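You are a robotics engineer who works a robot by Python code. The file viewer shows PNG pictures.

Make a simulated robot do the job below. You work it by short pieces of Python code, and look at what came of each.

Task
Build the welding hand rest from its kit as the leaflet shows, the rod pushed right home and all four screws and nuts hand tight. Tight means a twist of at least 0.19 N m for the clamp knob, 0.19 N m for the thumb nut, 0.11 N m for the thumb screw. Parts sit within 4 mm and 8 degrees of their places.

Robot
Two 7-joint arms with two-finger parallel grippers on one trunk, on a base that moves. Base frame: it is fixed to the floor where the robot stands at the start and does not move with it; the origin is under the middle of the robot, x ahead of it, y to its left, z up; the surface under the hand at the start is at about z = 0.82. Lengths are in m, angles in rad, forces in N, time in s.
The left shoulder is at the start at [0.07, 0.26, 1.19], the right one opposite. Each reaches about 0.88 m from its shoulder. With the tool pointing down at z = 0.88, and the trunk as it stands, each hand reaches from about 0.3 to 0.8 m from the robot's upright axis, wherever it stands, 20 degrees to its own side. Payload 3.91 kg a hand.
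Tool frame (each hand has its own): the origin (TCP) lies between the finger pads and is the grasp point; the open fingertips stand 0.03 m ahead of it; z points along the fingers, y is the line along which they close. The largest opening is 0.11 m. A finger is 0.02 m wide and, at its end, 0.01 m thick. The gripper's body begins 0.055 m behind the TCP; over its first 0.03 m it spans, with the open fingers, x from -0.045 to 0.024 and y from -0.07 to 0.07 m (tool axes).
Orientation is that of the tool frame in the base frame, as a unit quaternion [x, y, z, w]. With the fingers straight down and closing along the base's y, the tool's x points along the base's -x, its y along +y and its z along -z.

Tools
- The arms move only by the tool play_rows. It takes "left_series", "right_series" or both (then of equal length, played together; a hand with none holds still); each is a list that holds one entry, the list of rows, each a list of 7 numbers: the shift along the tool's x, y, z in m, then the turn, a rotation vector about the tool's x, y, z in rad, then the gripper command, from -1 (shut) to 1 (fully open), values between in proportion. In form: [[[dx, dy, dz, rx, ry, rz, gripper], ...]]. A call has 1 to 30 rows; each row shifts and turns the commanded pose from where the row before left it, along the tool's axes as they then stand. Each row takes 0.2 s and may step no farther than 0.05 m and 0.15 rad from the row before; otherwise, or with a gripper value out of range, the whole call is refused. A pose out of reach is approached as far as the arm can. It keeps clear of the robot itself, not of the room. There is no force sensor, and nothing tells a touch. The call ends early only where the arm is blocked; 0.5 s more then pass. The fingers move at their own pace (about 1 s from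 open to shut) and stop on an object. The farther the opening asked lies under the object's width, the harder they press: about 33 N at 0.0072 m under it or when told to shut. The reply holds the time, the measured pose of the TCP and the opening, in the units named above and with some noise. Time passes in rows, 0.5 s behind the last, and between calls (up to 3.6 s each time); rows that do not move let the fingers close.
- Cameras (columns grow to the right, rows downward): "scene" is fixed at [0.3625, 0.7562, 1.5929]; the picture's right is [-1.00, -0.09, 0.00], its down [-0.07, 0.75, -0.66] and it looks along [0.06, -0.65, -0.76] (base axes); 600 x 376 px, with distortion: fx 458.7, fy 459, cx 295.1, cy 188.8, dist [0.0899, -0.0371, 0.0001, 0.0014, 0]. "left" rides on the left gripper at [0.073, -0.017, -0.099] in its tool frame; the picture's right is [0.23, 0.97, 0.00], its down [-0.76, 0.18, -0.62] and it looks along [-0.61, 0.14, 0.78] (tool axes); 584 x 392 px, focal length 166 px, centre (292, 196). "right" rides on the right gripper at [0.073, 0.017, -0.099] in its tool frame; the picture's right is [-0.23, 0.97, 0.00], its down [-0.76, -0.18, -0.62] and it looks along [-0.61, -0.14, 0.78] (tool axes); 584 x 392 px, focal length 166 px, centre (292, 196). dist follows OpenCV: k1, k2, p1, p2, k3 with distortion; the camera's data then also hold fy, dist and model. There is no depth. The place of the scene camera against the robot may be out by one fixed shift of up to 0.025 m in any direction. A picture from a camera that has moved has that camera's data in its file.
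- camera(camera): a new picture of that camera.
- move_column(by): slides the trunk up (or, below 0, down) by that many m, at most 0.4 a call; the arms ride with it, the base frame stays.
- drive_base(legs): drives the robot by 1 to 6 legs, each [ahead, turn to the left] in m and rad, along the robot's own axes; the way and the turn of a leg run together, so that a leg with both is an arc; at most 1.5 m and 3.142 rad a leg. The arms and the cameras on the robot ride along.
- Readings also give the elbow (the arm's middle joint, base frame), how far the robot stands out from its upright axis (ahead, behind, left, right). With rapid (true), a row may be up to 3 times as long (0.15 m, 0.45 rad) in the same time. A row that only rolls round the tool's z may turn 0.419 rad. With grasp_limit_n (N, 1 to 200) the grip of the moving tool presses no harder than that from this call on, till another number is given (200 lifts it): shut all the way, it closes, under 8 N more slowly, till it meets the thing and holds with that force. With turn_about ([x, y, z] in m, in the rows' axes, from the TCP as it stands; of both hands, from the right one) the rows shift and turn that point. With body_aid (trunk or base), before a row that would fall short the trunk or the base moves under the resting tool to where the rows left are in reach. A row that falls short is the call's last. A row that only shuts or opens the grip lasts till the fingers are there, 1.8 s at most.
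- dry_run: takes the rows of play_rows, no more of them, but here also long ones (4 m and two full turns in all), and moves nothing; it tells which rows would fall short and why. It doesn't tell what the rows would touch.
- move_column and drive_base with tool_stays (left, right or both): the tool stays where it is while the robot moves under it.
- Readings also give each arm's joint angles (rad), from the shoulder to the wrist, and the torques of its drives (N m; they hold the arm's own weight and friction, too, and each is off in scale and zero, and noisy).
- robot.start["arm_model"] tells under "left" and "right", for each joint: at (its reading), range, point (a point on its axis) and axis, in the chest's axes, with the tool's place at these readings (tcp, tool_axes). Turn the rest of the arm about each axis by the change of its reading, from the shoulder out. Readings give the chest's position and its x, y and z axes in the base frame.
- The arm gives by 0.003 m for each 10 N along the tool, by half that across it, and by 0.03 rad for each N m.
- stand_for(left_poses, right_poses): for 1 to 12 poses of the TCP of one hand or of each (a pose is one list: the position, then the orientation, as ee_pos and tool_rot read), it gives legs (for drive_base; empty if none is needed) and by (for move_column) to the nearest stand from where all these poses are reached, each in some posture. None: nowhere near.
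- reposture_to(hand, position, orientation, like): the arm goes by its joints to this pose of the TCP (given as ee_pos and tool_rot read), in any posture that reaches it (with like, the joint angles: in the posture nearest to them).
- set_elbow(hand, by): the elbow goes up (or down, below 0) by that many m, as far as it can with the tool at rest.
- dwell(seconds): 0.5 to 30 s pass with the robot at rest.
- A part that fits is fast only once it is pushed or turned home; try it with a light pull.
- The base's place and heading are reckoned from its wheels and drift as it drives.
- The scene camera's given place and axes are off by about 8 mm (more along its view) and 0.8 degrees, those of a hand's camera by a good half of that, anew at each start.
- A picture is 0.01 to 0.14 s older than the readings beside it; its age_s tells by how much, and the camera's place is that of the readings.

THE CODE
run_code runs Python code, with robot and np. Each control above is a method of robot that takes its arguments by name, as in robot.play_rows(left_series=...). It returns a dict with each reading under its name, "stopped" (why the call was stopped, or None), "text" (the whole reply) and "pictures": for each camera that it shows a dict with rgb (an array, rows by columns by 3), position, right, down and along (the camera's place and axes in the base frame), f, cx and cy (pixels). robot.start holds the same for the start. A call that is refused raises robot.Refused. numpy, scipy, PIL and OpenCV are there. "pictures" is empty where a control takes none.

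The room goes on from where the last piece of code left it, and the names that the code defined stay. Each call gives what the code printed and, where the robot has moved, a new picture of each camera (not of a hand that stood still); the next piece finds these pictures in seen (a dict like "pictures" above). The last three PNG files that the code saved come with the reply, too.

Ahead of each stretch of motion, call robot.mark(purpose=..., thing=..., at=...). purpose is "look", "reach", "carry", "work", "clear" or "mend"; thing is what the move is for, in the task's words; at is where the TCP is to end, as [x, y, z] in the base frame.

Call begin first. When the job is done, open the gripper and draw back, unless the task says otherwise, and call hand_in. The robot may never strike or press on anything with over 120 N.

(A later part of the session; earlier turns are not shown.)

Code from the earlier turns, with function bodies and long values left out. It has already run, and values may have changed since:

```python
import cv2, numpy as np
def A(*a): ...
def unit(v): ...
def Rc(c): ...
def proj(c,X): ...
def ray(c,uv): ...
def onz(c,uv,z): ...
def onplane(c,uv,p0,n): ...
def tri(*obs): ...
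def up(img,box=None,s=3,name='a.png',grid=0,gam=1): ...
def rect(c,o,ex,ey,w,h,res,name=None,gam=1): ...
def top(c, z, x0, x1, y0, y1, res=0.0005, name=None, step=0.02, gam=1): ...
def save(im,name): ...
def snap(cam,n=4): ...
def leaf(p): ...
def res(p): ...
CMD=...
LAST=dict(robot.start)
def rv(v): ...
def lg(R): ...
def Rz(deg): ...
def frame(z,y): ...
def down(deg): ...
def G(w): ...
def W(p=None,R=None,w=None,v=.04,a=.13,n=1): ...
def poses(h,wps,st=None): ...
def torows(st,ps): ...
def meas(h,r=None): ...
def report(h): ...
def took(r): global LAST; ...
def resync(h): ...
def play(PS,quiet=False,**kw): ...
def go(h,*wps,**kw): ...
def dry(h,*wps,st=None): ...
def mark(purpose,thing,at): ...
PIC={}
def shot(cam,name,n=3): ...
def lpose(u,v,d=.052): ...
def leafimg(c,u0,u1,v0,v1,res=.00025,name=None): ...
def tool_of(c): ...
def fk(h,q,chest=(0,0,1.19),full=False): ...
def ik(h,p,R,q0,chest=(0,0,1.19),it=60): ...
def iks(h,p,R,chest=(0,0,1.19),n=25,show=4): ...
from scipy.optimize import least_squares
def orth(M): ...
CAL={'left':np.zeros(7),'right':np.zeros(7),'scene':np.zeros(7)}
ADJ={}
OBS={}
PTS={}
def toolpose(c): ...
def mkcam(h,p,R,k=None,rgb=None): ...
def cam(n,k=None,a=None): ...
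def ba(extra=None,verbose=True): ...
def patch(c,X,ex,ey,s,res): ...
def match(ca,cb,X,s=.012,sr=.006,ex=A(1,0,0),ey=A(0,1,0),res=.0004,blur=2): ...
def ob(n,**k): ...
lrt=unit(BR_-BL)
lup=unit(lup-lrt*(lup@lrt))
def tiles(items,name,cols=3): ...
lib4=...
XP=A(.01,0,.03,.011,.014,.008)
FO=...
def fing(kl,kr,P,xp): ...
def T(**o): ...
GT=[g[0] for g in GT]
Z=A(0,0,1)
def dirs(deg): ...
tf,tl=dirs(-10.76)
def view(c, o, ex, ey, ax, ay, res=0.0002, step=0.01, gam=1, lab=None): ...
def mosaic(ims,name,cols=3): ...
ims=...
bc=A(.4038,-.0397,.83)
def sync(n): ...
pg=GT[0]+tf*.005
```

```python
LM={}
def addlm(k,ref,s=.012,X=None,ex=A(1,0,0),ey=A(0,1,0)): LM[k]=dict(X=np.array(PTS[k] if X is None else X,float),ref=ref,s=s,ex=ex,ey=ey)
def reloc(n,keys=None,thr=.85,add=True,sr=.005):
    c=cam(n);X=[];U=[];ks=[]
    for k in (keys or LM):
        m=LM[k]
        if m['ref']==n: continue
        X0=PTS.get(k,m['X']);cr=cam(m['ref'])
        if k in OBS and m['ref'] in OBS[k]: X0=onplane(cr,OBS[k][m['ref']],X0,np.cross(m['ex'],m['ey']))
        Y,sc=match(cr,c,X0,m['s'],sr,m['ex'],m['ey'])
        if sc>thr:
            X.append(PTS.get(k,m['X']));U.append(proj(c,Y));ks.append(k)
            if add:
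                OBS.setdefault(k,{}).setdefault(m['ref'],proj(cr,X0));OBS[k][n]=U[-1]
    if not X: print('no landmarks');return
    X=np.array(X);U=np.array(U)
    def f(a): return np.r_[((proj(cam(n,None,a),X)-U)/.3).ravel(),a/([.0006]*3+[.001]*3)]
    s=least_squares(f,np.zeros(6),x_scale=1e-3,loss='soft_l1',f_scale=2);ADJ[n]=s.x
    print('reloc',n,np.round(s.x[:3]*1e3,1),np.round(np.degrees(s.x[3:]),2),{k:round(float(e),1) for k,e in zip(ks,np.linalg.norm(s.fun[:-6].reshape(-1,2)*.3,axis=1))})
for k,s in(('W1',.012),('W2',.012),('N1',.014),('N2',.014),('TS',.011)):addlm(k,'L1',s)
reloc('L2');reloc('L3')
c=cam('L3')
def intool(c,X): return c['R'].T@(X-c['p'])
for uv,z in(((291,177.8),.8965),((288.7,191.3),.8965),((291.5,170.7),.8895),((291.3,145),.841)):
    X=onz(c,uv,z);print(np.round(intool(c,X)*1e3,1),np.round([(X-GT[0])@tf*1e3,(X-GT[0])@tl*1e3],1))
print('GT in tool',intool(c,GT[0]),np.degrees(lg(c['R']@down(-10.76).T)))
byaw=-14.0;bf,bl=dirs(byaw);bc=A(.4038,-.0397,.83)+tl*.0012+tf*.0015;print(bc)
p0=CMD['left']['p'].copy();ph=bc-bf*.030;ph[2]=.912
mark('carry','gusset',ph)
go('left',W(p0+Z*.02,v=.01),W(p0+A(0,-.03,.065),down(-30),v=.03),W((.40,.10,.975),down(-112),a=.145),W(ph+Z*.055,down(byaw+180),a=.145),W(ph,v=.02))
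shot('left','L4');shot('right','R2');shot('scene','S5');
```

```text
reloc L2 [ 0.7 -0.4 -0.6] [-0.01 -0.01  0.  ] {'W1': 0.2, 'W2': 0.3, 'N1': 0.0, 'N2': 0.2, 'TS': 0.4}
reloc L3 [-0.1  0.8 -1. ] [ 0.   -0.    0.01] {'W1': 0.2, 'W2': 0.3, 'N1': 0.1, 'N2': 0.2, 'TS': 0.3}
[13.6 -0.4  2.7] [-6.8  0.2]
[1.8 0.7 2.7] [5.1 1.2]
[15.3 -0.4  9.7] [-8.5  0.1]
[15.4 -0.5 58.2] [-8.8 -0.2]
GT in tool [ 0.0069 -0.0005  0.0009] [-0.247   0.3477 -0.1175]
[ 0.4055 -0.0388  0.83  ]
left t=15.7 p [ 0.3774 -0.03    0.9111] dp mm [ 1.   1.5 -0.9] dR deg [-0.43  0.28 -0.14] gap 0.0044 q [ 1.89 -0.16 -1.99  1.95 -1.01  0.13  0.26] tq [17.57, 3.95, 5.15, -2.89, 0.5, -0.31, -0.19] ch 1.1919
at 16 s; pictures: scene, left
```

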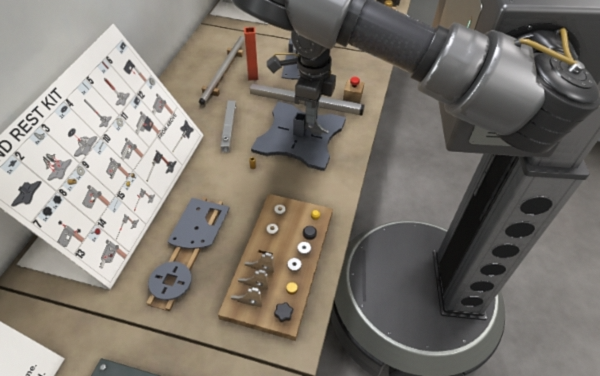

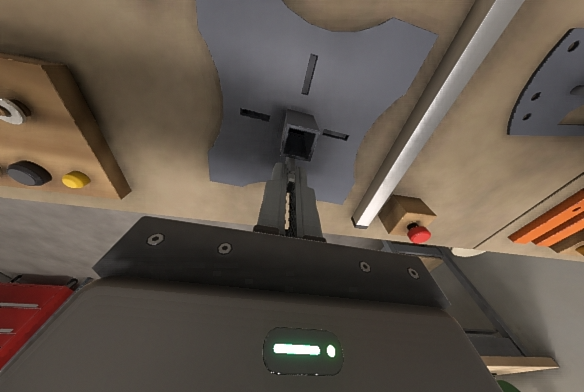

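```python
mosaic([view(n,bc,-bl,bf,(-.07,.07),(-.07,.07),.0002,gam=.7) for n in('L4','R2')],'a.png')
c=cam('L4');print(c['p'],intool(c,bc))
mosaic([view(n,bc+bl*s*.0025,bf,Z,(-.09,.03),(-.015,.085),.00017,gam=.8) for n,s in(('S5',1),('R2',-1))],'b.png')
up(PIC['L4']['rgb'],(230,40,360,200),6,'c.png',grid=10,gam=.7)
```

```text
[ 0.3778 -0.03    0.912 ] [0.0293 0.0011 0.0819]
at 16 s; pictures: a.png, b.png, c.png
```

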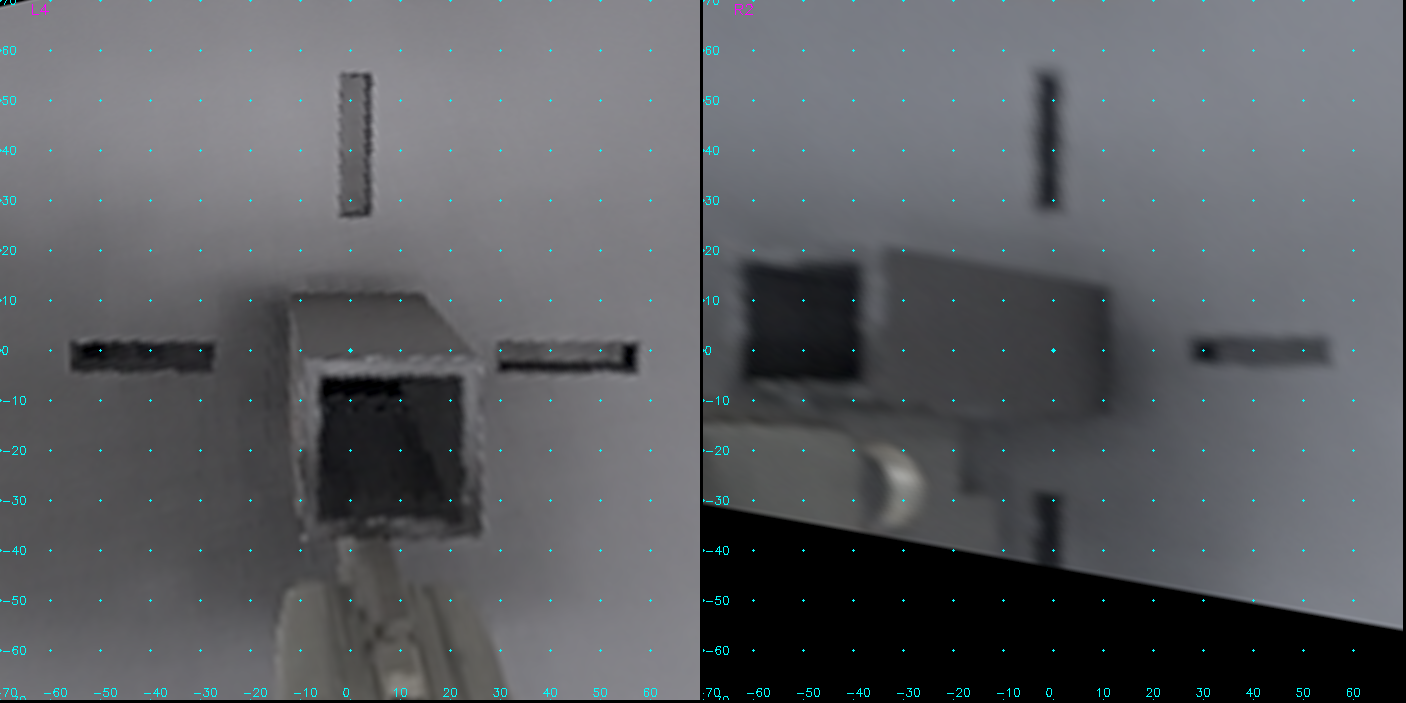

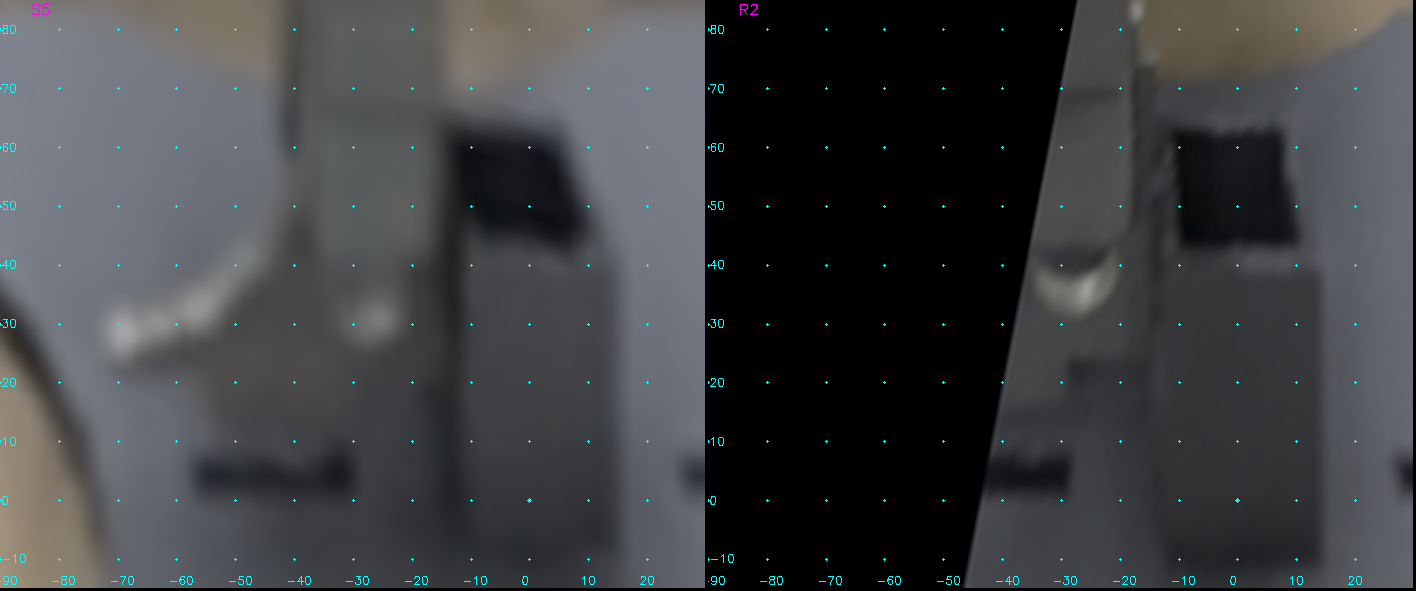

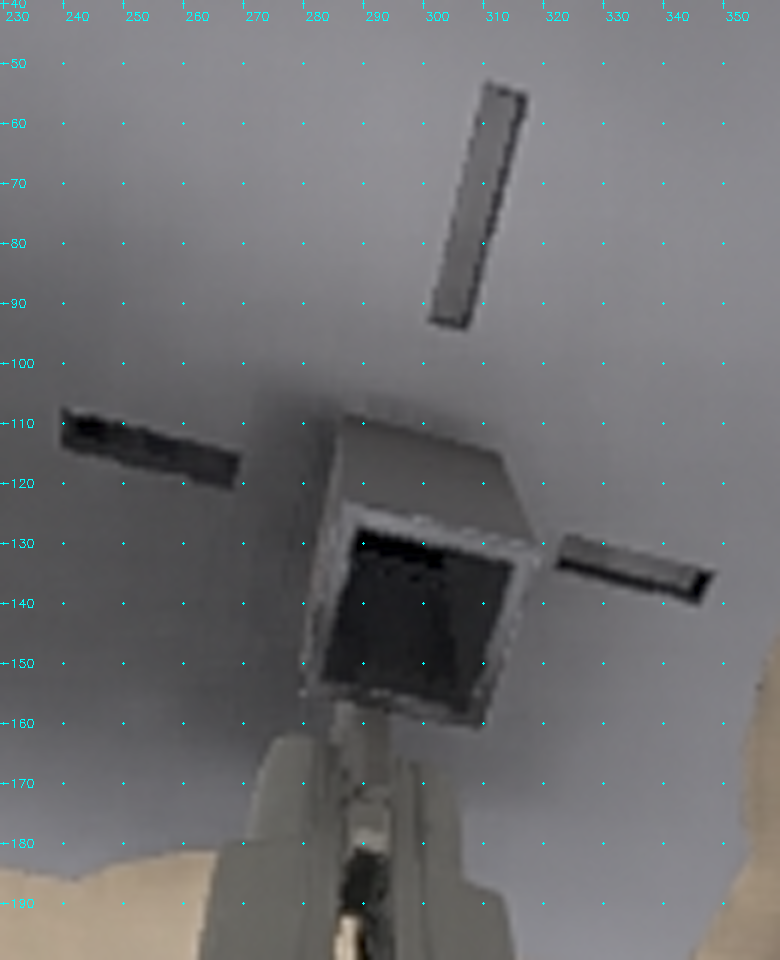

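```python
bc=bc-bl*.0009-bf*.0012
for k,d in(('sF',bf),('sL',bl),('sR',-bl)):addlm(k,'L4',.011,bc+d*.053)
c=cam('L4')
for k,uv in(('bFR',(436.5,36)),('bNL',(210,180.5))):
    addlm(k,'L4',.012,onz(c,uv,.83))
sync('L4')
Rg=down(byaw+180)
tg=bc-Rg@A(.0292,-.0003,.0582)
print(tg)
mark('carry','gusset',tg)
go('left',W(tg+Z*.019,Rg,n=2),W(tg+Z*.012,n=2))
shot('left','L5');shot('right','R3');shot('scene','S6')
reloc('L5',['sF','sL','sR','bFR','bNL'])
c=cam('L5');print(np.round(intool(c,bc)*1e3,2),np.degrees(lg(c['R']@Rg.T)))
mosaic([view(n,bc,-bl,bf,(-.06,.06),(-.06,.06),.00025,gam=.7) for n in('L5',)]+[view(n,bc+bl*s*.0025,bf,Z,(-.08,.02),(-.015,.085),.00021,gam=.8) for n,s in(('S6',1),('R3',-1))],'b.png')
```

```text
sync left [1.4 1.6 0. ] [-0.47  0.31 -0.12]
[ 0.3757 -0.0326  0.8882]
left t=16.9 p [ 0.375  -0.0331  0.9013] dp mm [-0.7 -0.5  1.1] dR deg [ 0.1  -0.13 -0.14] gap 0.0044 q [ 1.87 -0.18 -2.    1.94 -1.02  0.11  0.27] tq [17.66, 3.39, 5.39, -3.64, 0.51, -0.29, -0.14] ch 1.1919
reloc L5 [-0.2  0.7  0.3] [-0.01 -0.01  0.  ] {'sF': 0.2, 'sL': 0.1, 'sR': 0.3, 'bFR': 0.2, 'bNL': 0.1}
[29.51 -1.2  72.09] [ 0.0684 -0.1353 -0.12  ]
at 17 s; pictures: scene, left, b.png
```

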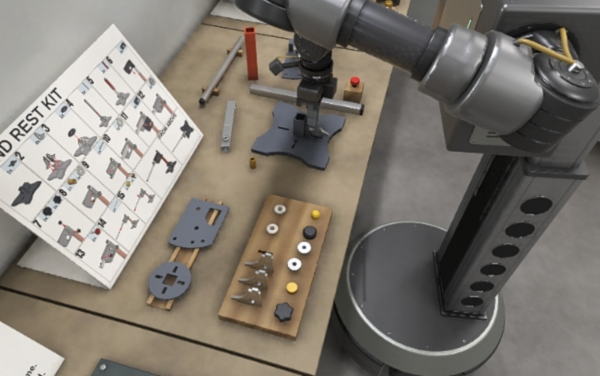

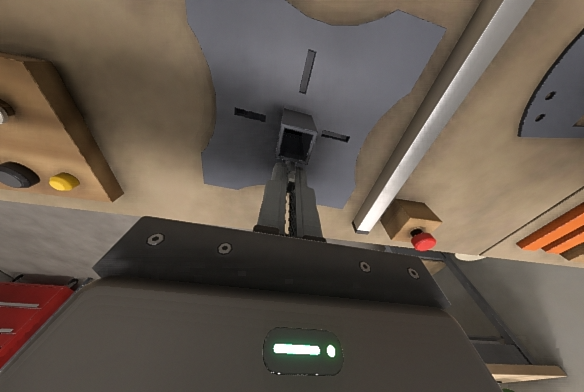

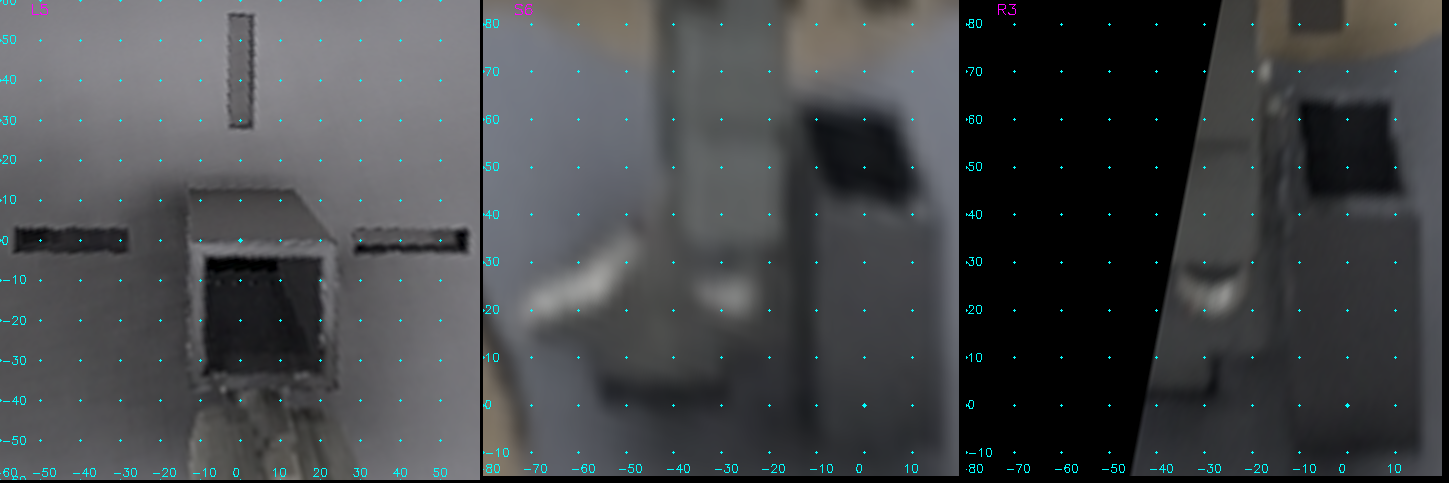

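```python
def wrench(h,r0,r1=None):
    r1=r1 or LAST;q=np.array(r1[h+'_joint angles']);J=fk(h,q,full=True)[2]
    dt=np.array(r1[h+'_joint torques'])-np.array(r0[h+'_joint torques']);w=1/A(.6,.6,.5,.5,.15,.12,.06)
    F=np.linalg.lstsq(np.vstack([J.T*w[:,None],np.diag([1/30]*3+[1/.7]*3)]),np.r_[dt*w,np.zeros(6)],rcond=None)[0];print('applied F',np.round(F[:3],1),'M',np.round(F[3:],2));return F
sync('L5');r0=LAST
tg=bc-Rg@A(.0291,-.0003,.0582)
mark('work','gusset',tg)
go('left',W(tg+Z*.0125,Rg,n=2),W(tg-Z*.001,v=.003))
wrench('left',r0)
shot('left','L6');shot('right','R4');shot('scene','S7')
reloc('L6',['sF','sL','sR','bFR','bNL'])
c=cam('L6');print(np.round(intool(c,bc)*1e3,2),np.degrees(lg(c['R']@Rg.T)))
mosaic([up(PIC['L6']['rgb'],(255,130,335,210),6,None,10,.7)]+[view(n,bc+bl*s*.0025,bf,Z,(-.08,.02),(-.015,.085),.00021,gam=.8) for n,s in(('S7',1),('R4',-1))],'b.png')
```

```text
sync left [-0.7 -0.8  1.8] [ 0.07 -0.14 -0.12]
left t=18.5 p [ 0.375  -0.0331  0.8915] dp mm [-0.8 -0.5  4.3] dR deg [ 0.07 -0.36 -0.14] gap 0.0044 q [ 1.85 -0.19 -2.02  1.92 -1.02  0.09  0.26] tq [12.74, 0.58, 2.67, -2.19, 1.11, 0.04, -0.04] ch 1.1922
applied F [ -3.6  -1.6 -14.7] M [ 0.18 -0.25  0.1 ]
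reloc L6 [ 0.1  0.5 -0.1] [-0. -0.  0.] {'sF': 0.1, 'sL': 0.3, 'sR': 0.2, 'bFR': 0.1, 'bNL': 0.2}
[28.36 -0.17 62.25] [ 0.0893 -0.3527 -0.0612]
at 19 s; pictures: scene, left, b.png
```

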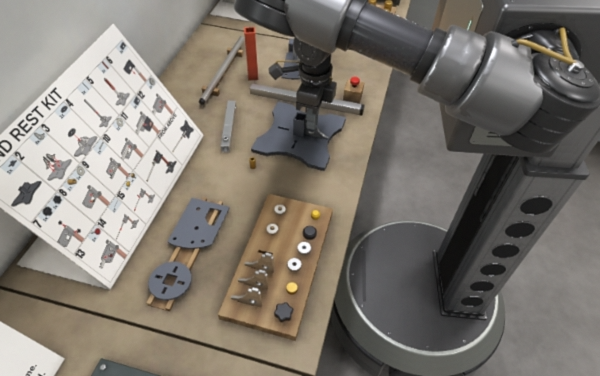

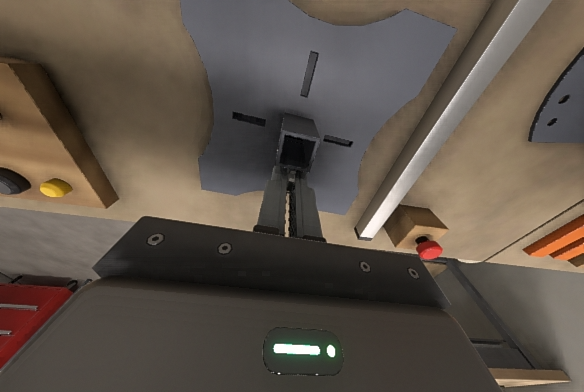

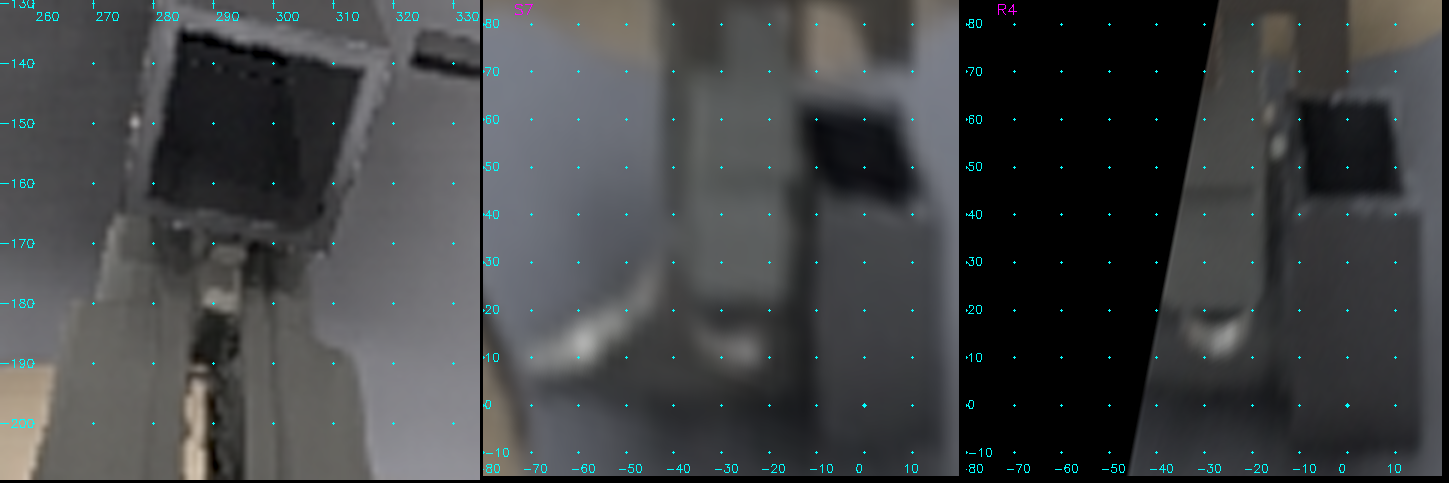

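```python
p=cam('L6')['p']
mark('clear','gusset',p+Z*.06)
go('left',W(CMD['left']['p']+Z*.002,w=.018,n=2),quiet=True)
def gpose(i): 
    q=GT[i]+tf*.005;q[2]=.9005;return q
mark('reach','gusset',gpose(1))
go('left',W(p+Z*.045,v=.025),W(p+A(.01,.04,.075)),W(gpose(1)+A(0,-.04,.06),down(169.24)),W(gpose(1)+Z*.036,v=.025))
shot('left','L7');shot('right','R5');shot('scene','S8')
reloc('L7',['W1','W2','N1','N2','TS'])
mosaic([view('L7',GT[1],-tl,tf,(-.08,.02),(-.03,.06),.0002)]+[view(n,bc+bl*s*.0025,bf,Z,(-.08,.02),(-.015,.085),.00021,gam=.8) for n,s in(('S8',1),('R5',-1))],'b.png')
```

```text
left t=22.8 p [0.4329 0.3438 0.9386] dp mm [-1.8 -0.9  2.1] dR deg [ 0.01  0.11 -0.15] gap 0.0187 q [ 2.02  0.85 -2.21  2.15 -1.17  0.09 -0.53] tq [15.47, -4.51, 5.2, -2.99, 0.5, -0.31, -0.09] ch 1.1914
reloc L7 [ 1.8  0.4 -1. ] [ 0.02 -0.02  0.02] {'W1': 0.3, 'W2': 0.1}
at 23 s; pictures: scene, left, b.png
```

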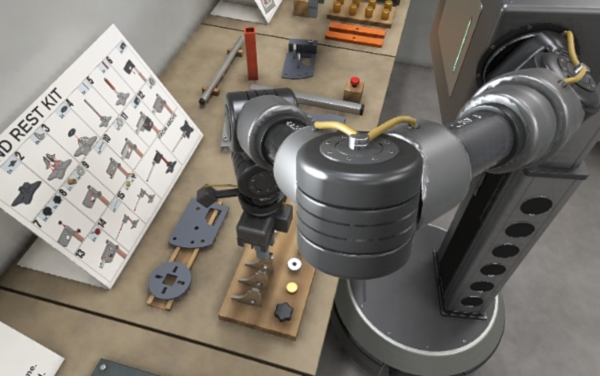

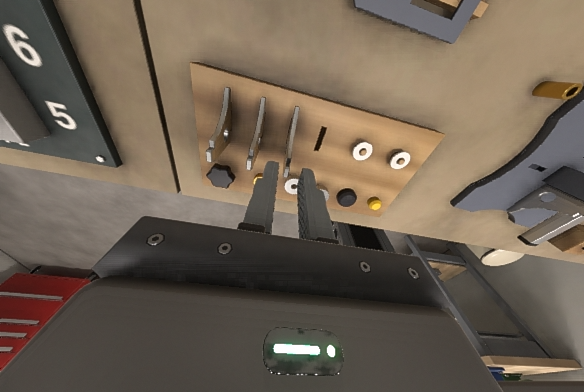

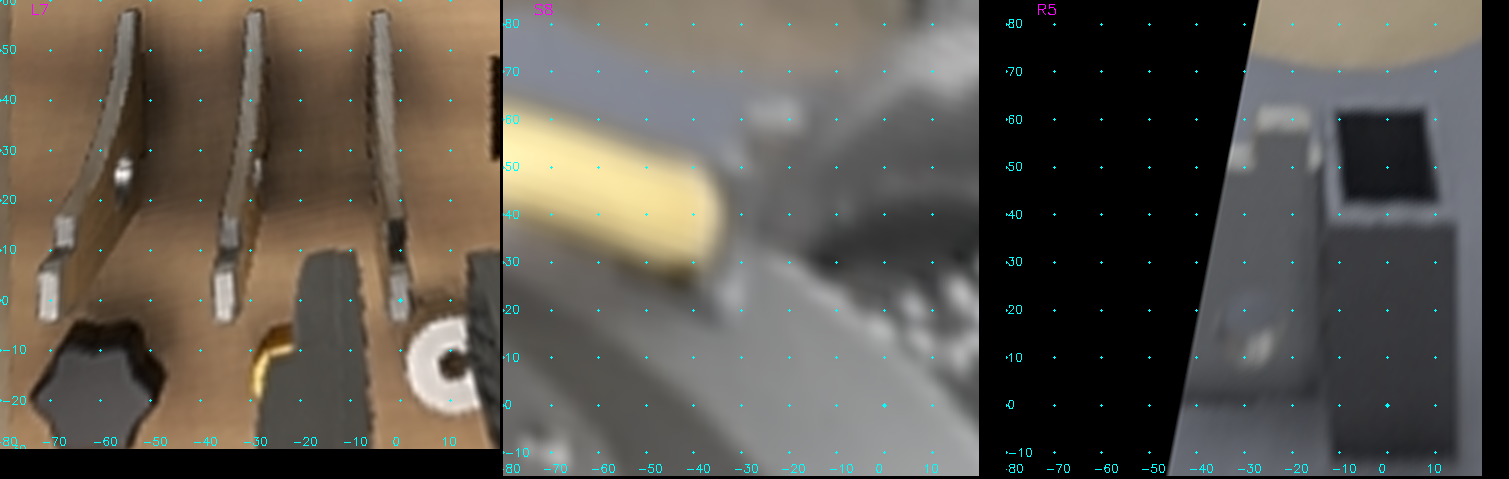

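```python
up(PIC['L7']['rgb'],(180,45,460,230),5.5,'a.png',grid=10)
mosaic([up(PIC['L7']['rgb'],(440,60,584,260),4,None,20),up(PIC['L2']['rgb'],(300,130,440,230),6,None,10)],'b.png')
```

```text
at 23 s; pictures: a.png, b.png
```

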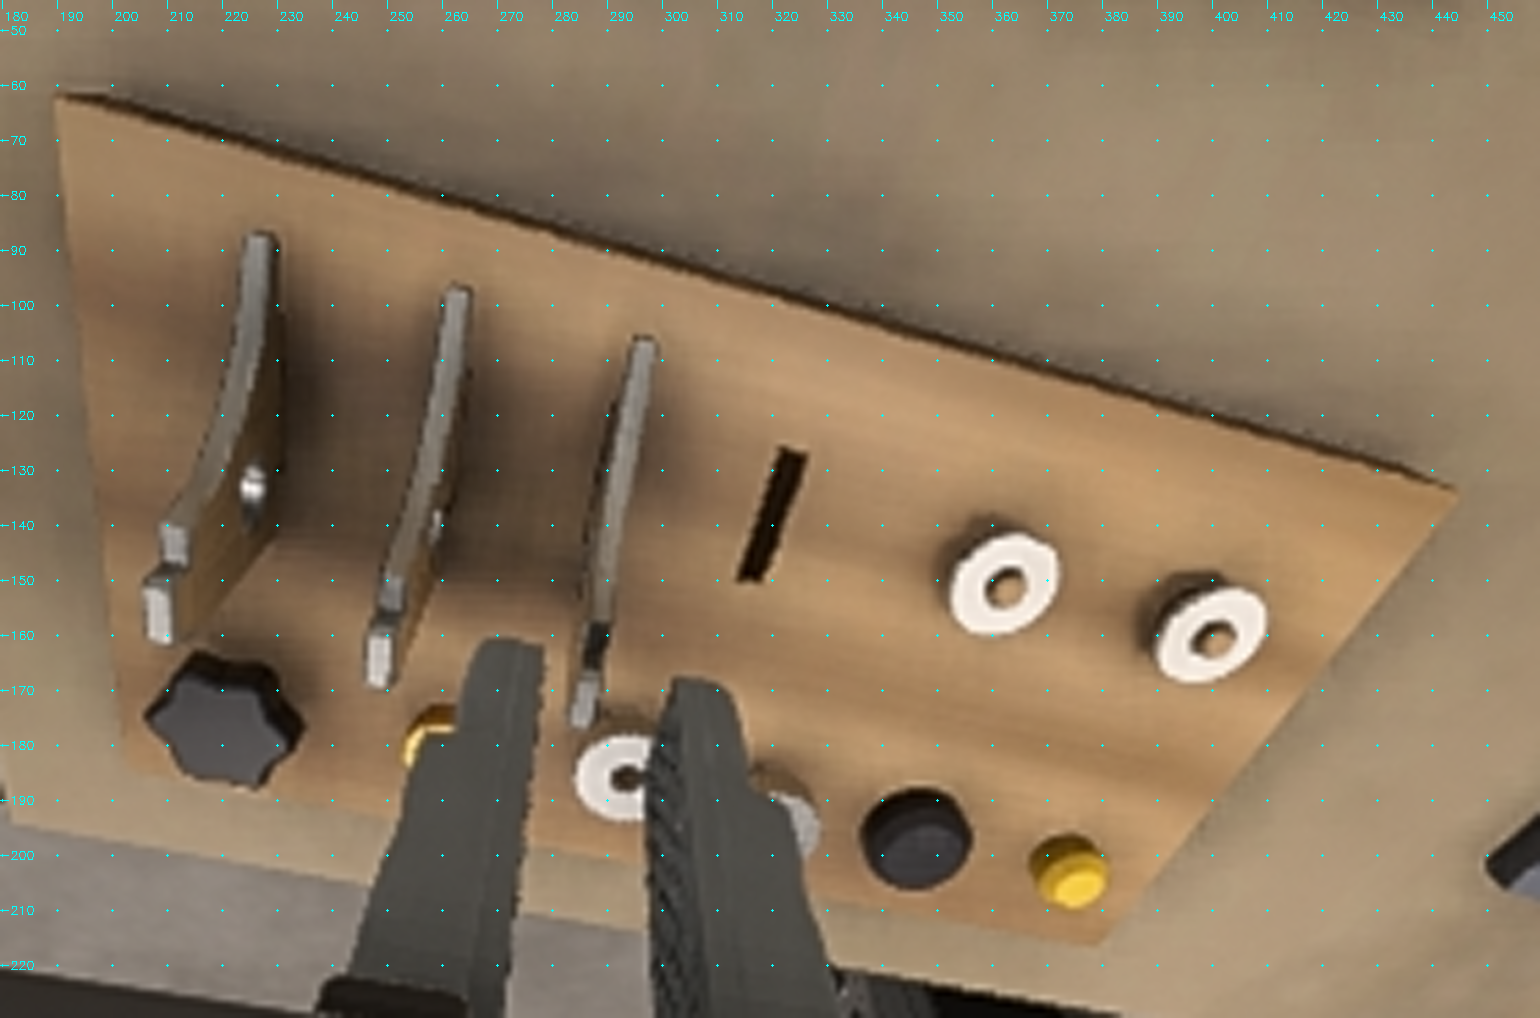

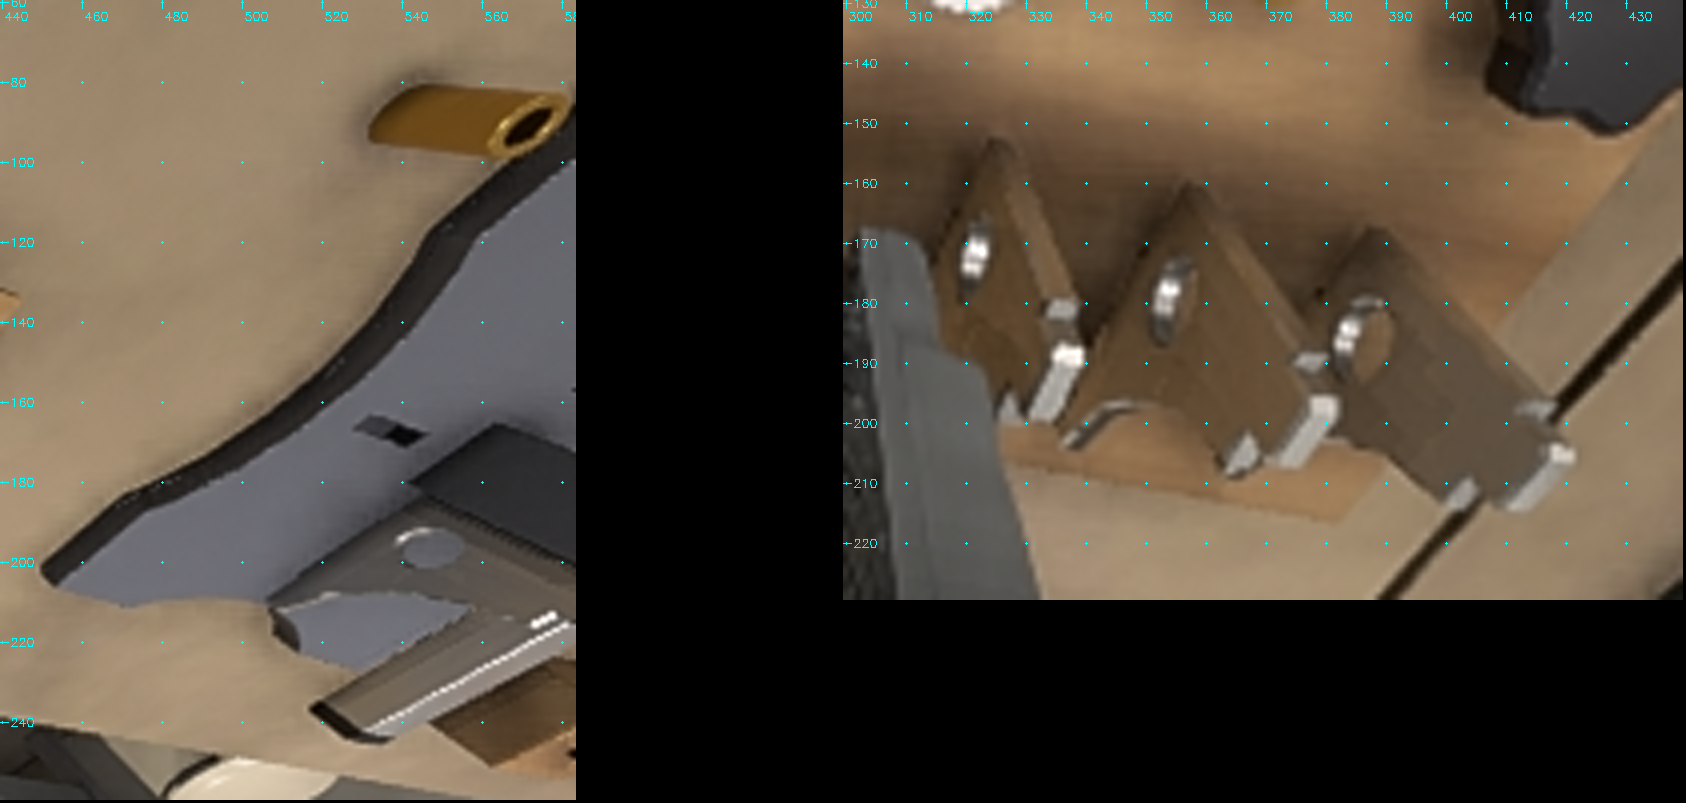

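```python
ob('L7',tFL=(189.5,62.3),tFR=(444.5,133.2),tNL=(202.5,183),tNR=(379.3,216.3),N2=(293.8,185.8),tip=(375,205.2),cap=(346,199),sp=(571.5,90),G4=(208.2,156),G3=(248.4,164.8),G2=(285.8,172))
ob('L2',G2=(334.5,194.5),G3=(376.3,202.8),G4=(415,210.5),tFL=(381.7,216))
ob('L1',tNR=(146.5,0.3));ob('S2',tNR=(332,208.5))
def link(n,keys,thr=.85,blur=3):
    c=cam(n);got=[]
    for k in keys:
        m=LM[k];cr=cam(m['ref']);X0=PTS.get(k,m['X'])
        if k in OBS and m['ref'] in OBS[k]: X0=onplane(cr,OBS[k][m['ref']],X0,np.cross(m['ex'],m['ey']))
        Y,sc=match(cr,c,X0,m['s'],.005,m['ex'],m['ey'],blur=blur)
        if sc>thr: OBS.setdefault(k,{}).setdefault(m['ref'],proj(cr,X0));OBS[k][n]=proj(c,Y);got.append(k)
    print(n,got)
for n in('R0','R1','S0'):link(n,['sF','sL','sR','bFR','bNL'],.8)
ba(fing)
for k,v in PTS.items():
    if k[:2]!='lf':print(k,v,end='; ')
```

```text
R0 ['sF', 'sL', 'sR', 'bFR']
R1 ['sF', 'sR']
S0 ['sF', 'sL', 'bFR']
left t mm [1.61 2.52 2.21] r deg [-0.23 -0.34  0.2 ] f -0.0002 sd [0.32 0.16 0.42] [0.08 0.05 0.04]
right t mm [3.11 4.4  1.41] r deg [ 0.2   0.11 -0.04] f 0.0 sd [0.39 0.22 0.52] [0.09 0.07 0.05]
scene t mm [-12.21  12.31   2.39] r deg [ 1.31 -0.35  0.53] f -0.0004 sd [1.6  2.02 1.96] [0.08 0.09 0.06]
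L0 38 med 0.10 [] [0.1 0.  0.3] [ 0.03  0.01 -0.  ]
L1 11 med 0.12 [] [ 0.   0.2 -0.2] [-0.01  0.   -0.01]
L2 9 med 0.05 [] [ 0.4 -0.6 -0.1] [-0.01  0.    0.01]
L3 5 med 0.07 [] [-0.4  0.5 -0.4] [0.01 0.   0.  ]
L4 5 med 0.10 [] [-0.  -0.3 -0.3] [0.01 0.01 0.  ]
L5 5 med 0.08 [] [-0.1  0.5  0.1] [ 0.   -0.    0.01]
L6 5 med 0.09 [] [ 0.2  0.2 -0.3] [0.   0.   0.01]
L7 13 med 0.49 [('W1', np.float64(1.3))] [ 0.1 -0.1  0.2] [-0.01 -0.   -0.02]
Lf1 8 med 0.05 [] [ 0.3 -0.3  0. ] [ 0.   -0.   -0.02]
Lf2 17 med 0.08 [] [-0.3 -0.   0.1] [-0.03  0.01  0.01]
Lf3 19 med 0.06 [] [-0.5  0.   0.2] [ 0.   -0.02 -0.02]
R0 24 med 0.33 [('TS', np.float64(1.2)), ('red', np.float64(1.3)), ('bFR', np.float64(1.7))] [ 0.  -0.1  0.3] [-0.01 -0.    0.03]
R1 17 med 0.17 [] [ 0.2 -0.1 -0. ] [-0.01  0.   -0.  ]
S0 10 med 0.18 [('bFR', np.float64(1.4))]  
S2 21 med 0.16 []  
S4 27 med 0.11 []  
W1 [0.4246 0.2088 0.8508]; W2 [0.4336 0.2578 0.8511]; N1 [0.3685 0.2978 0.8551]; N2 [0.3837 0.3347 0.8548]; TS [0.3842 0.3793 0.8483]; tip [0.3523 0.2122 0.8521]; cap [0.3605 0.2561 0.85  ]; tFR [0.4545 0.1619 0.8379]; tFL [0.5066 0.4372 0.8384]; tNL [0.3703 0.4636 0.8376]; cpiv [0.5941 0.2128 0.836 ]; cmid [0.5868 0.2595 0.8344]; ch1 [0.6239 0.2877 0.8332]; ch2 [0.5872 0.2926 0.8343]; ch3 [0.5683 0.2881 0.8332]; disc [0.6073 0.3778 0.8357]; sp [0.5018 0.0719 0.8463]; lBR [ 0.6344 -0.0141  0.8239]; lBL [0.7123 0.3999 0.8266]; lTR [ 0.7818 -0.042   1.0854]; aboss [0.5737 0.012  0.8448]; hboss [ 0.4039 -0.3895  0.8553]; hh1 [ 0.4621 -0.2704  0.8258]; hh2 [ 0.4263 -0.2718  0.8244]; hh3 [ 0.4077 -0.2796  0.8255]; red [ 0.549  -0.253   0.9616]; pin [ 0.279  -0.1967  0.8763]; sock [ 0.4037 -0.04    0.8822]; sF [ 0.4556 -0.0521  0.8325]; sL [0.4175 0.0113 0.8322]; sR [ 0.3926 -0.0902  0.8329]; bFR [ 0.4688 -0.147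   0.8318]; bNL [0.3382 0.0695 0.8299]; tNR [0.3178 0.1894 0.8396]; G4 [0.4426 0.414  0.8977]; G3 [0.4357 0.3795 0.898 ]; G2 [0.4294 0.3453 0.8977];
at 23 s; pictures: none, as the robot has not moved
```

```python
bc=(PTS['sL']+PTS['sR'])/2;bc=bc+bf*0;print(bc,(PTS['sF']-bc)@bl,(PTS['sF']-bc)@bf,np.degrees(np.arctan2(*(PTS['sL']-PTS['sR'])[[1,0]]))-90);bc[2]=.8324
OBS['W1'].pop('L7');OBS['cap'].pop('L7')
for k in('tFL','tFR'):addlm(k,'L7',.012)
addlm('W1b','L7',.012,onz(cam('L7'),proj(cam('L7'),PTS['W1']),.8508));addlm('W2b','L7',.012,PTS['W2'])
c=cam('L7');addlm('tslot','L7',.018,onz(c,(320,138),.838))
TR_K=['tFL','tFR','W1b','W2b','tslot']
def gpick(key,hov,tag):
    sync(hov);G_=PTS[key];pg=G_+tf*.006;pg[2]=.9005
    mark('reach','gusset',pg)
    go('left',W(pg+Z*.026,down(169.24),v=.015),W(pg,v=.01),quiet=True)
    go('left',W(w=0))
    shot('left',tag);reloc(tag,TR_K,add=False);c=cam(tag)
    gi=intool(c,G_);print('tab in tool',np.round(gi*1e3,1),'tilt',np.round(np.degrees(lg(c['R']@down(169.24).T)),2))
    return gi,c['R'].T@down(169.24)
gi,gR=gpick('G2','L7','L8')
def gtarget(ang,gi,gR):
    d=dirs(byaw+ang)[0];R=down(byaw+180+ang)@gR.T
    return bc+d*.0219+Z*.059-R@A(gi[0],0,gi[2]),R,d
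tg,Rg,d=gtarget(0,gi,np.eye(3));ph=tg+d*.002+Z*.016
p0=CMD['left']['p'].copy()
mark('carry','gusset',ph)
go('left',W(p0+Z*.02,v=.01),W(p0+A(0,-.03,.06),v=.03),W(ph+A(0,.05,.065),Rg),W(ph+Z*.04,v=.03),W(ph,v=.015))
shot('left','L9');reloc('L9',['sF','sL','sR','bFR','bNL'],add=False)
c=cam('L9');print('err',np.round((c['p']-tg)*1e3,1))
mosaic([view('L9',bc,-bl,bf,(-.06,.06),(-.03,.09),.0002,gam=.7),up(PIC['L8']['rgb'],(250,80,340,200),5,None,10),up(PIC['L9']['rgb'],(250,80,340,200),5,None,10,.7)],'a.png')
```

```text
[ 0.4051 -0.0395  0.8326] -5.756777982652596e-05 0.05205280212929944 -13.796107852372202
sync left [-0.8 -1.5  2. ] [ 0.01  0.1  -0.11]
left t=24.6 p [0.4359 0.345  0.8993] dp mm [ 0.6  0.8 -1.2] dR deg [0.01 0.11 0.43] gap 0.0046 q [ 1.9   0.86 -2.19  2.11 -1.15  0.   -0.56] tq [17.19, -2.29, 4.83, -3.28, 0.08, -0.33, -0.09] ch 1.1938
reloc L8 [-0.9  0.2  0.1] [-0.01  0.01 -0.05] {'tFL': 0.2, 'tFR': 0.1, 'W1b': 0.3, 'W2b': 0.2, 'tslot': 0.1}
tab in tool [-6.4  0.4  1.8] tilt [-0.05  0.16  0.39]
left t=28.4 p [ 0.4371 -0.0459  0.9069] dp mm [ 2.6  0.9 -2.3] dR deg [ 0.31 -0.27  0.45] gap 0.0045 q [ 1.81 -0.16 -1.95  1.69 -1.14  0.18  0.04] tq [18.99, 2.94, 5.24, -3.9, 0.51, -0.27, -0.1] ch 1.1891
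reloc L9 [-2.1  0.6 -0.9] [ 0.    0.01 -0.02] {'sR': 0.9, 'bFR': 0.7, 'bNL': 0.5}
err [ 2.9  1.1 13.2]
at 28 s; pictures: scene, left, a.png
```

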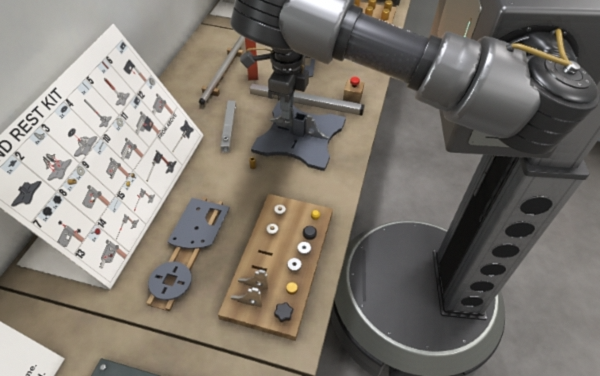

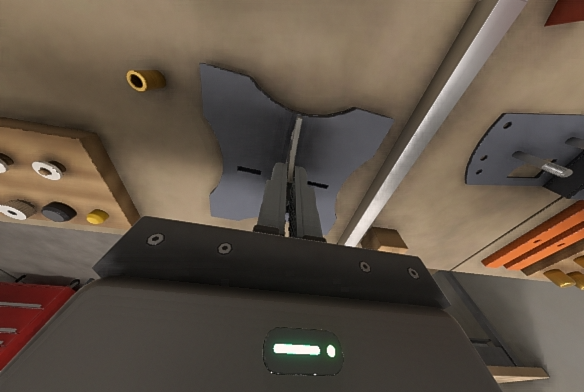

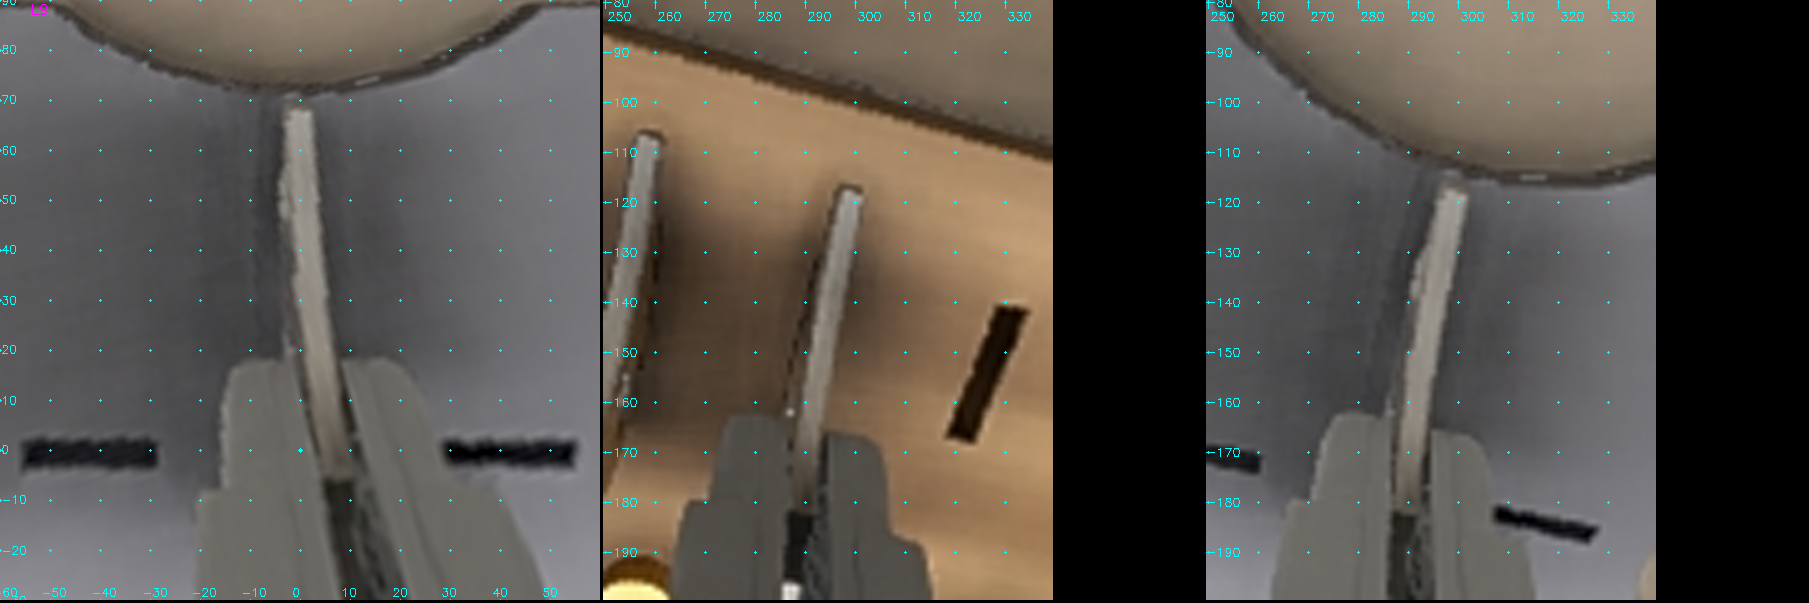

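```python
ADJ['L9'][:3]+=bf*.00075+Z*.0006
def slot_in(tg,Rg,hov,tag):
    sync(hov);r0=LAST;mark('work','gusset',tg)
    go('left',W(tg+Z*.0115,Rg,n=2),W(tg+Z*.004,v=.003))
    e=meas('left')[0][2]-CMD['left']['p'][2];F=wrench('left',r0)
    if e>.003 or F[2]<-9: print('not in');shot('left',tag);return False
    go('left',W(tg-Z*.003,v=.003));wrench('left',r0)
    shot('left',tag);print('seat err',np.round((cam(tag)['p']-tg)*1e3,1));return True
byaw=-13.9;bf,bl=dirs(byaw)
tg,Rg,d=gtarget(0,gi,np.eye(3))
slot_in(tg,Rg,'L9','L10')
shot('right','R6');shot('scene','S9')
mosaic([view('L10',bc,-bl,bf,(-.06,.06),(-.03,.09),.00025,gam=.7)]+[view(n,bc+bl*s*.0025,bf,Z,(-.08,.08),(-.015,.085),.00025,gam=.8) for n,s in(('R6',-1),)],'b.png')
```

```text
sync left [ 1.7  1.4 -2.2] [ 0.3  -0.17  0.44]
left t=29.8 p [ 0.4315 -0.0473  0.8971] dp mm [-1.1 -1.  -0.1] dR deg [ 0.31 -0.27 -0.24] gap 0.0045 q [ 1.79 -0.16 -1.96  1.7  -1.13  0.16  0.04] tq [19.24, 2.39, 5.66, -2.97, 0.47, -0.26, -0.08] ch 1.189
applied F [-3.   0.7  1.5] M [-0.08 -0.55  0.01]
left t=30.6 p [ 0.4312 -0.0473  0.8913] dp mm [-1.4 -1.   1.1] dR deg [ 0.33 -0.16 -0.24] gap 0.0045 q [ 1.78 -0.17 -1.97  1.69 -1.13  0.15  0.03] tq [19.34, 1.94, 6.02, -3.83, 0.54, -0.29, -0.25] ch 1.189
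applied F [-0.8 -1.6  1.5] M [ 0.4  -0.18 -0.15]
seat err [-0.9 -0.6 -2. ]
at 31 s; pictures: scene, left, b.png
```

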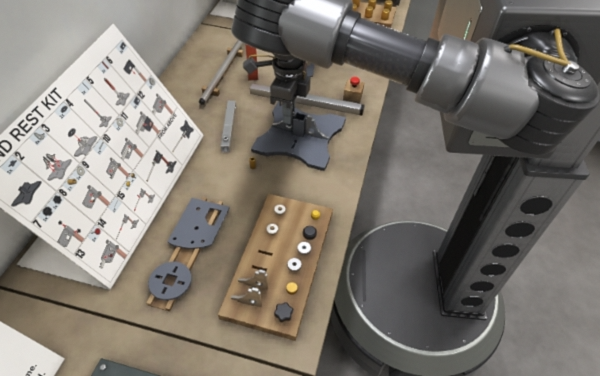

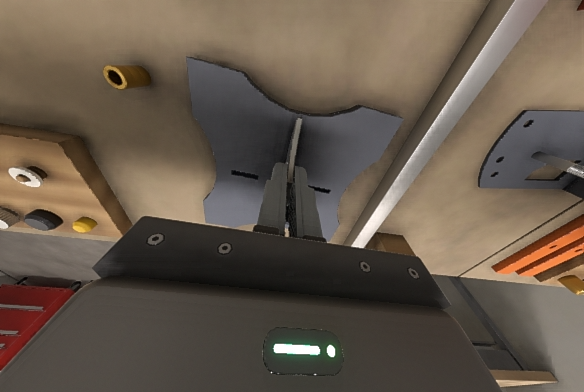

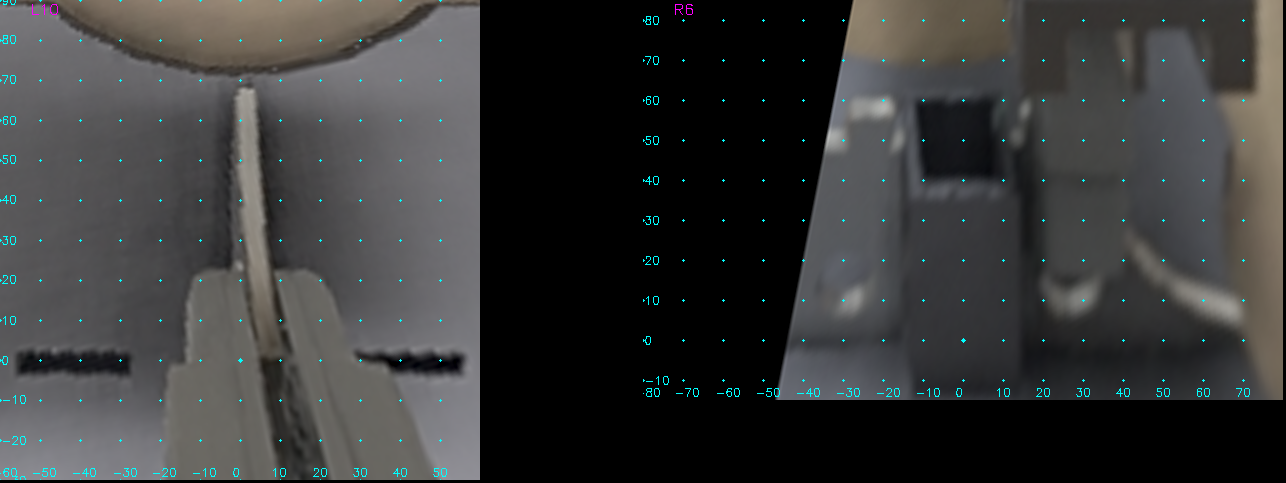

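```python
r0=LAST
go('left',W(CMD['left']['p']-Z*.002));wrench('left',r0)
def gleave(key,tag):
    p=meas('left')[0];mark('clear','gusset',p+Z*.06)
    go('left',W(CMD['left']['p']+Z*.002,w=.018,n=2),quiet=True)
    q=PTS[key]+tf*.006;q[2]=.9005;mark('reach','gusset',q)
    R0_=CMD['left']['R'];R1_=down(169.24);Rm=lambda s:R0_@rv(s*lg(R0_.T@R1_))
    go('left',W(p+Z*.045,v=.025),W(p+A(0,.04,.075),Rm(.12)),W(q+A(0,-.04,.06),R1_),W(q+Z*.036,v=.025))
    shot('left',tag);reloc(tag,TR_K,add=False)
gleave('G3','L11')
mosaic([view('L11',PTS['G3'],-tl,tf,(-.05,.05),(-.03,.06),.0002)],'b.png')
```

```text
left t=31.2 p [ 0.4313 -0.047   0.8911] dp mm [-1.3 -0.7  2.9] dR deg [-0.11  0.01 -0.24] gap 0.0045 q [ 1.78 -0.16 -1.96  1.69 -1.12  0.15  0.03] tq [18.66, 0.85, 4.47, -3.53, 0.58, -0.38, -0.18] ch 1.1889
applied F [-0.4 -1.  -4.1] M [ 0.26 -0.21  0.06]
left t=35.7 p [0.4414 0.3774 0.9358] dp mm [-0.2 -0.9 -0.7] dR deg [ 0.01  0.11 -0.26] gap 0.0189 q [ 1.99  0.94 -2.15  2.08 -1.25  0.09 -0.68] tq [16.0, -4.66, 6.29, -2.14, 0.42, -0.36, -0.14] ch 1.1914
reloc L11 [-0.   0.4  0.6] [-0.02 -0.   -0.  ] {'tFL': 0.0, 'tFR': 0.3, 'W1b': 0.2, 'W2b': 0.0, 'tslot': 0.3}
at 36 s; pictures: scene, left, b.png
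```

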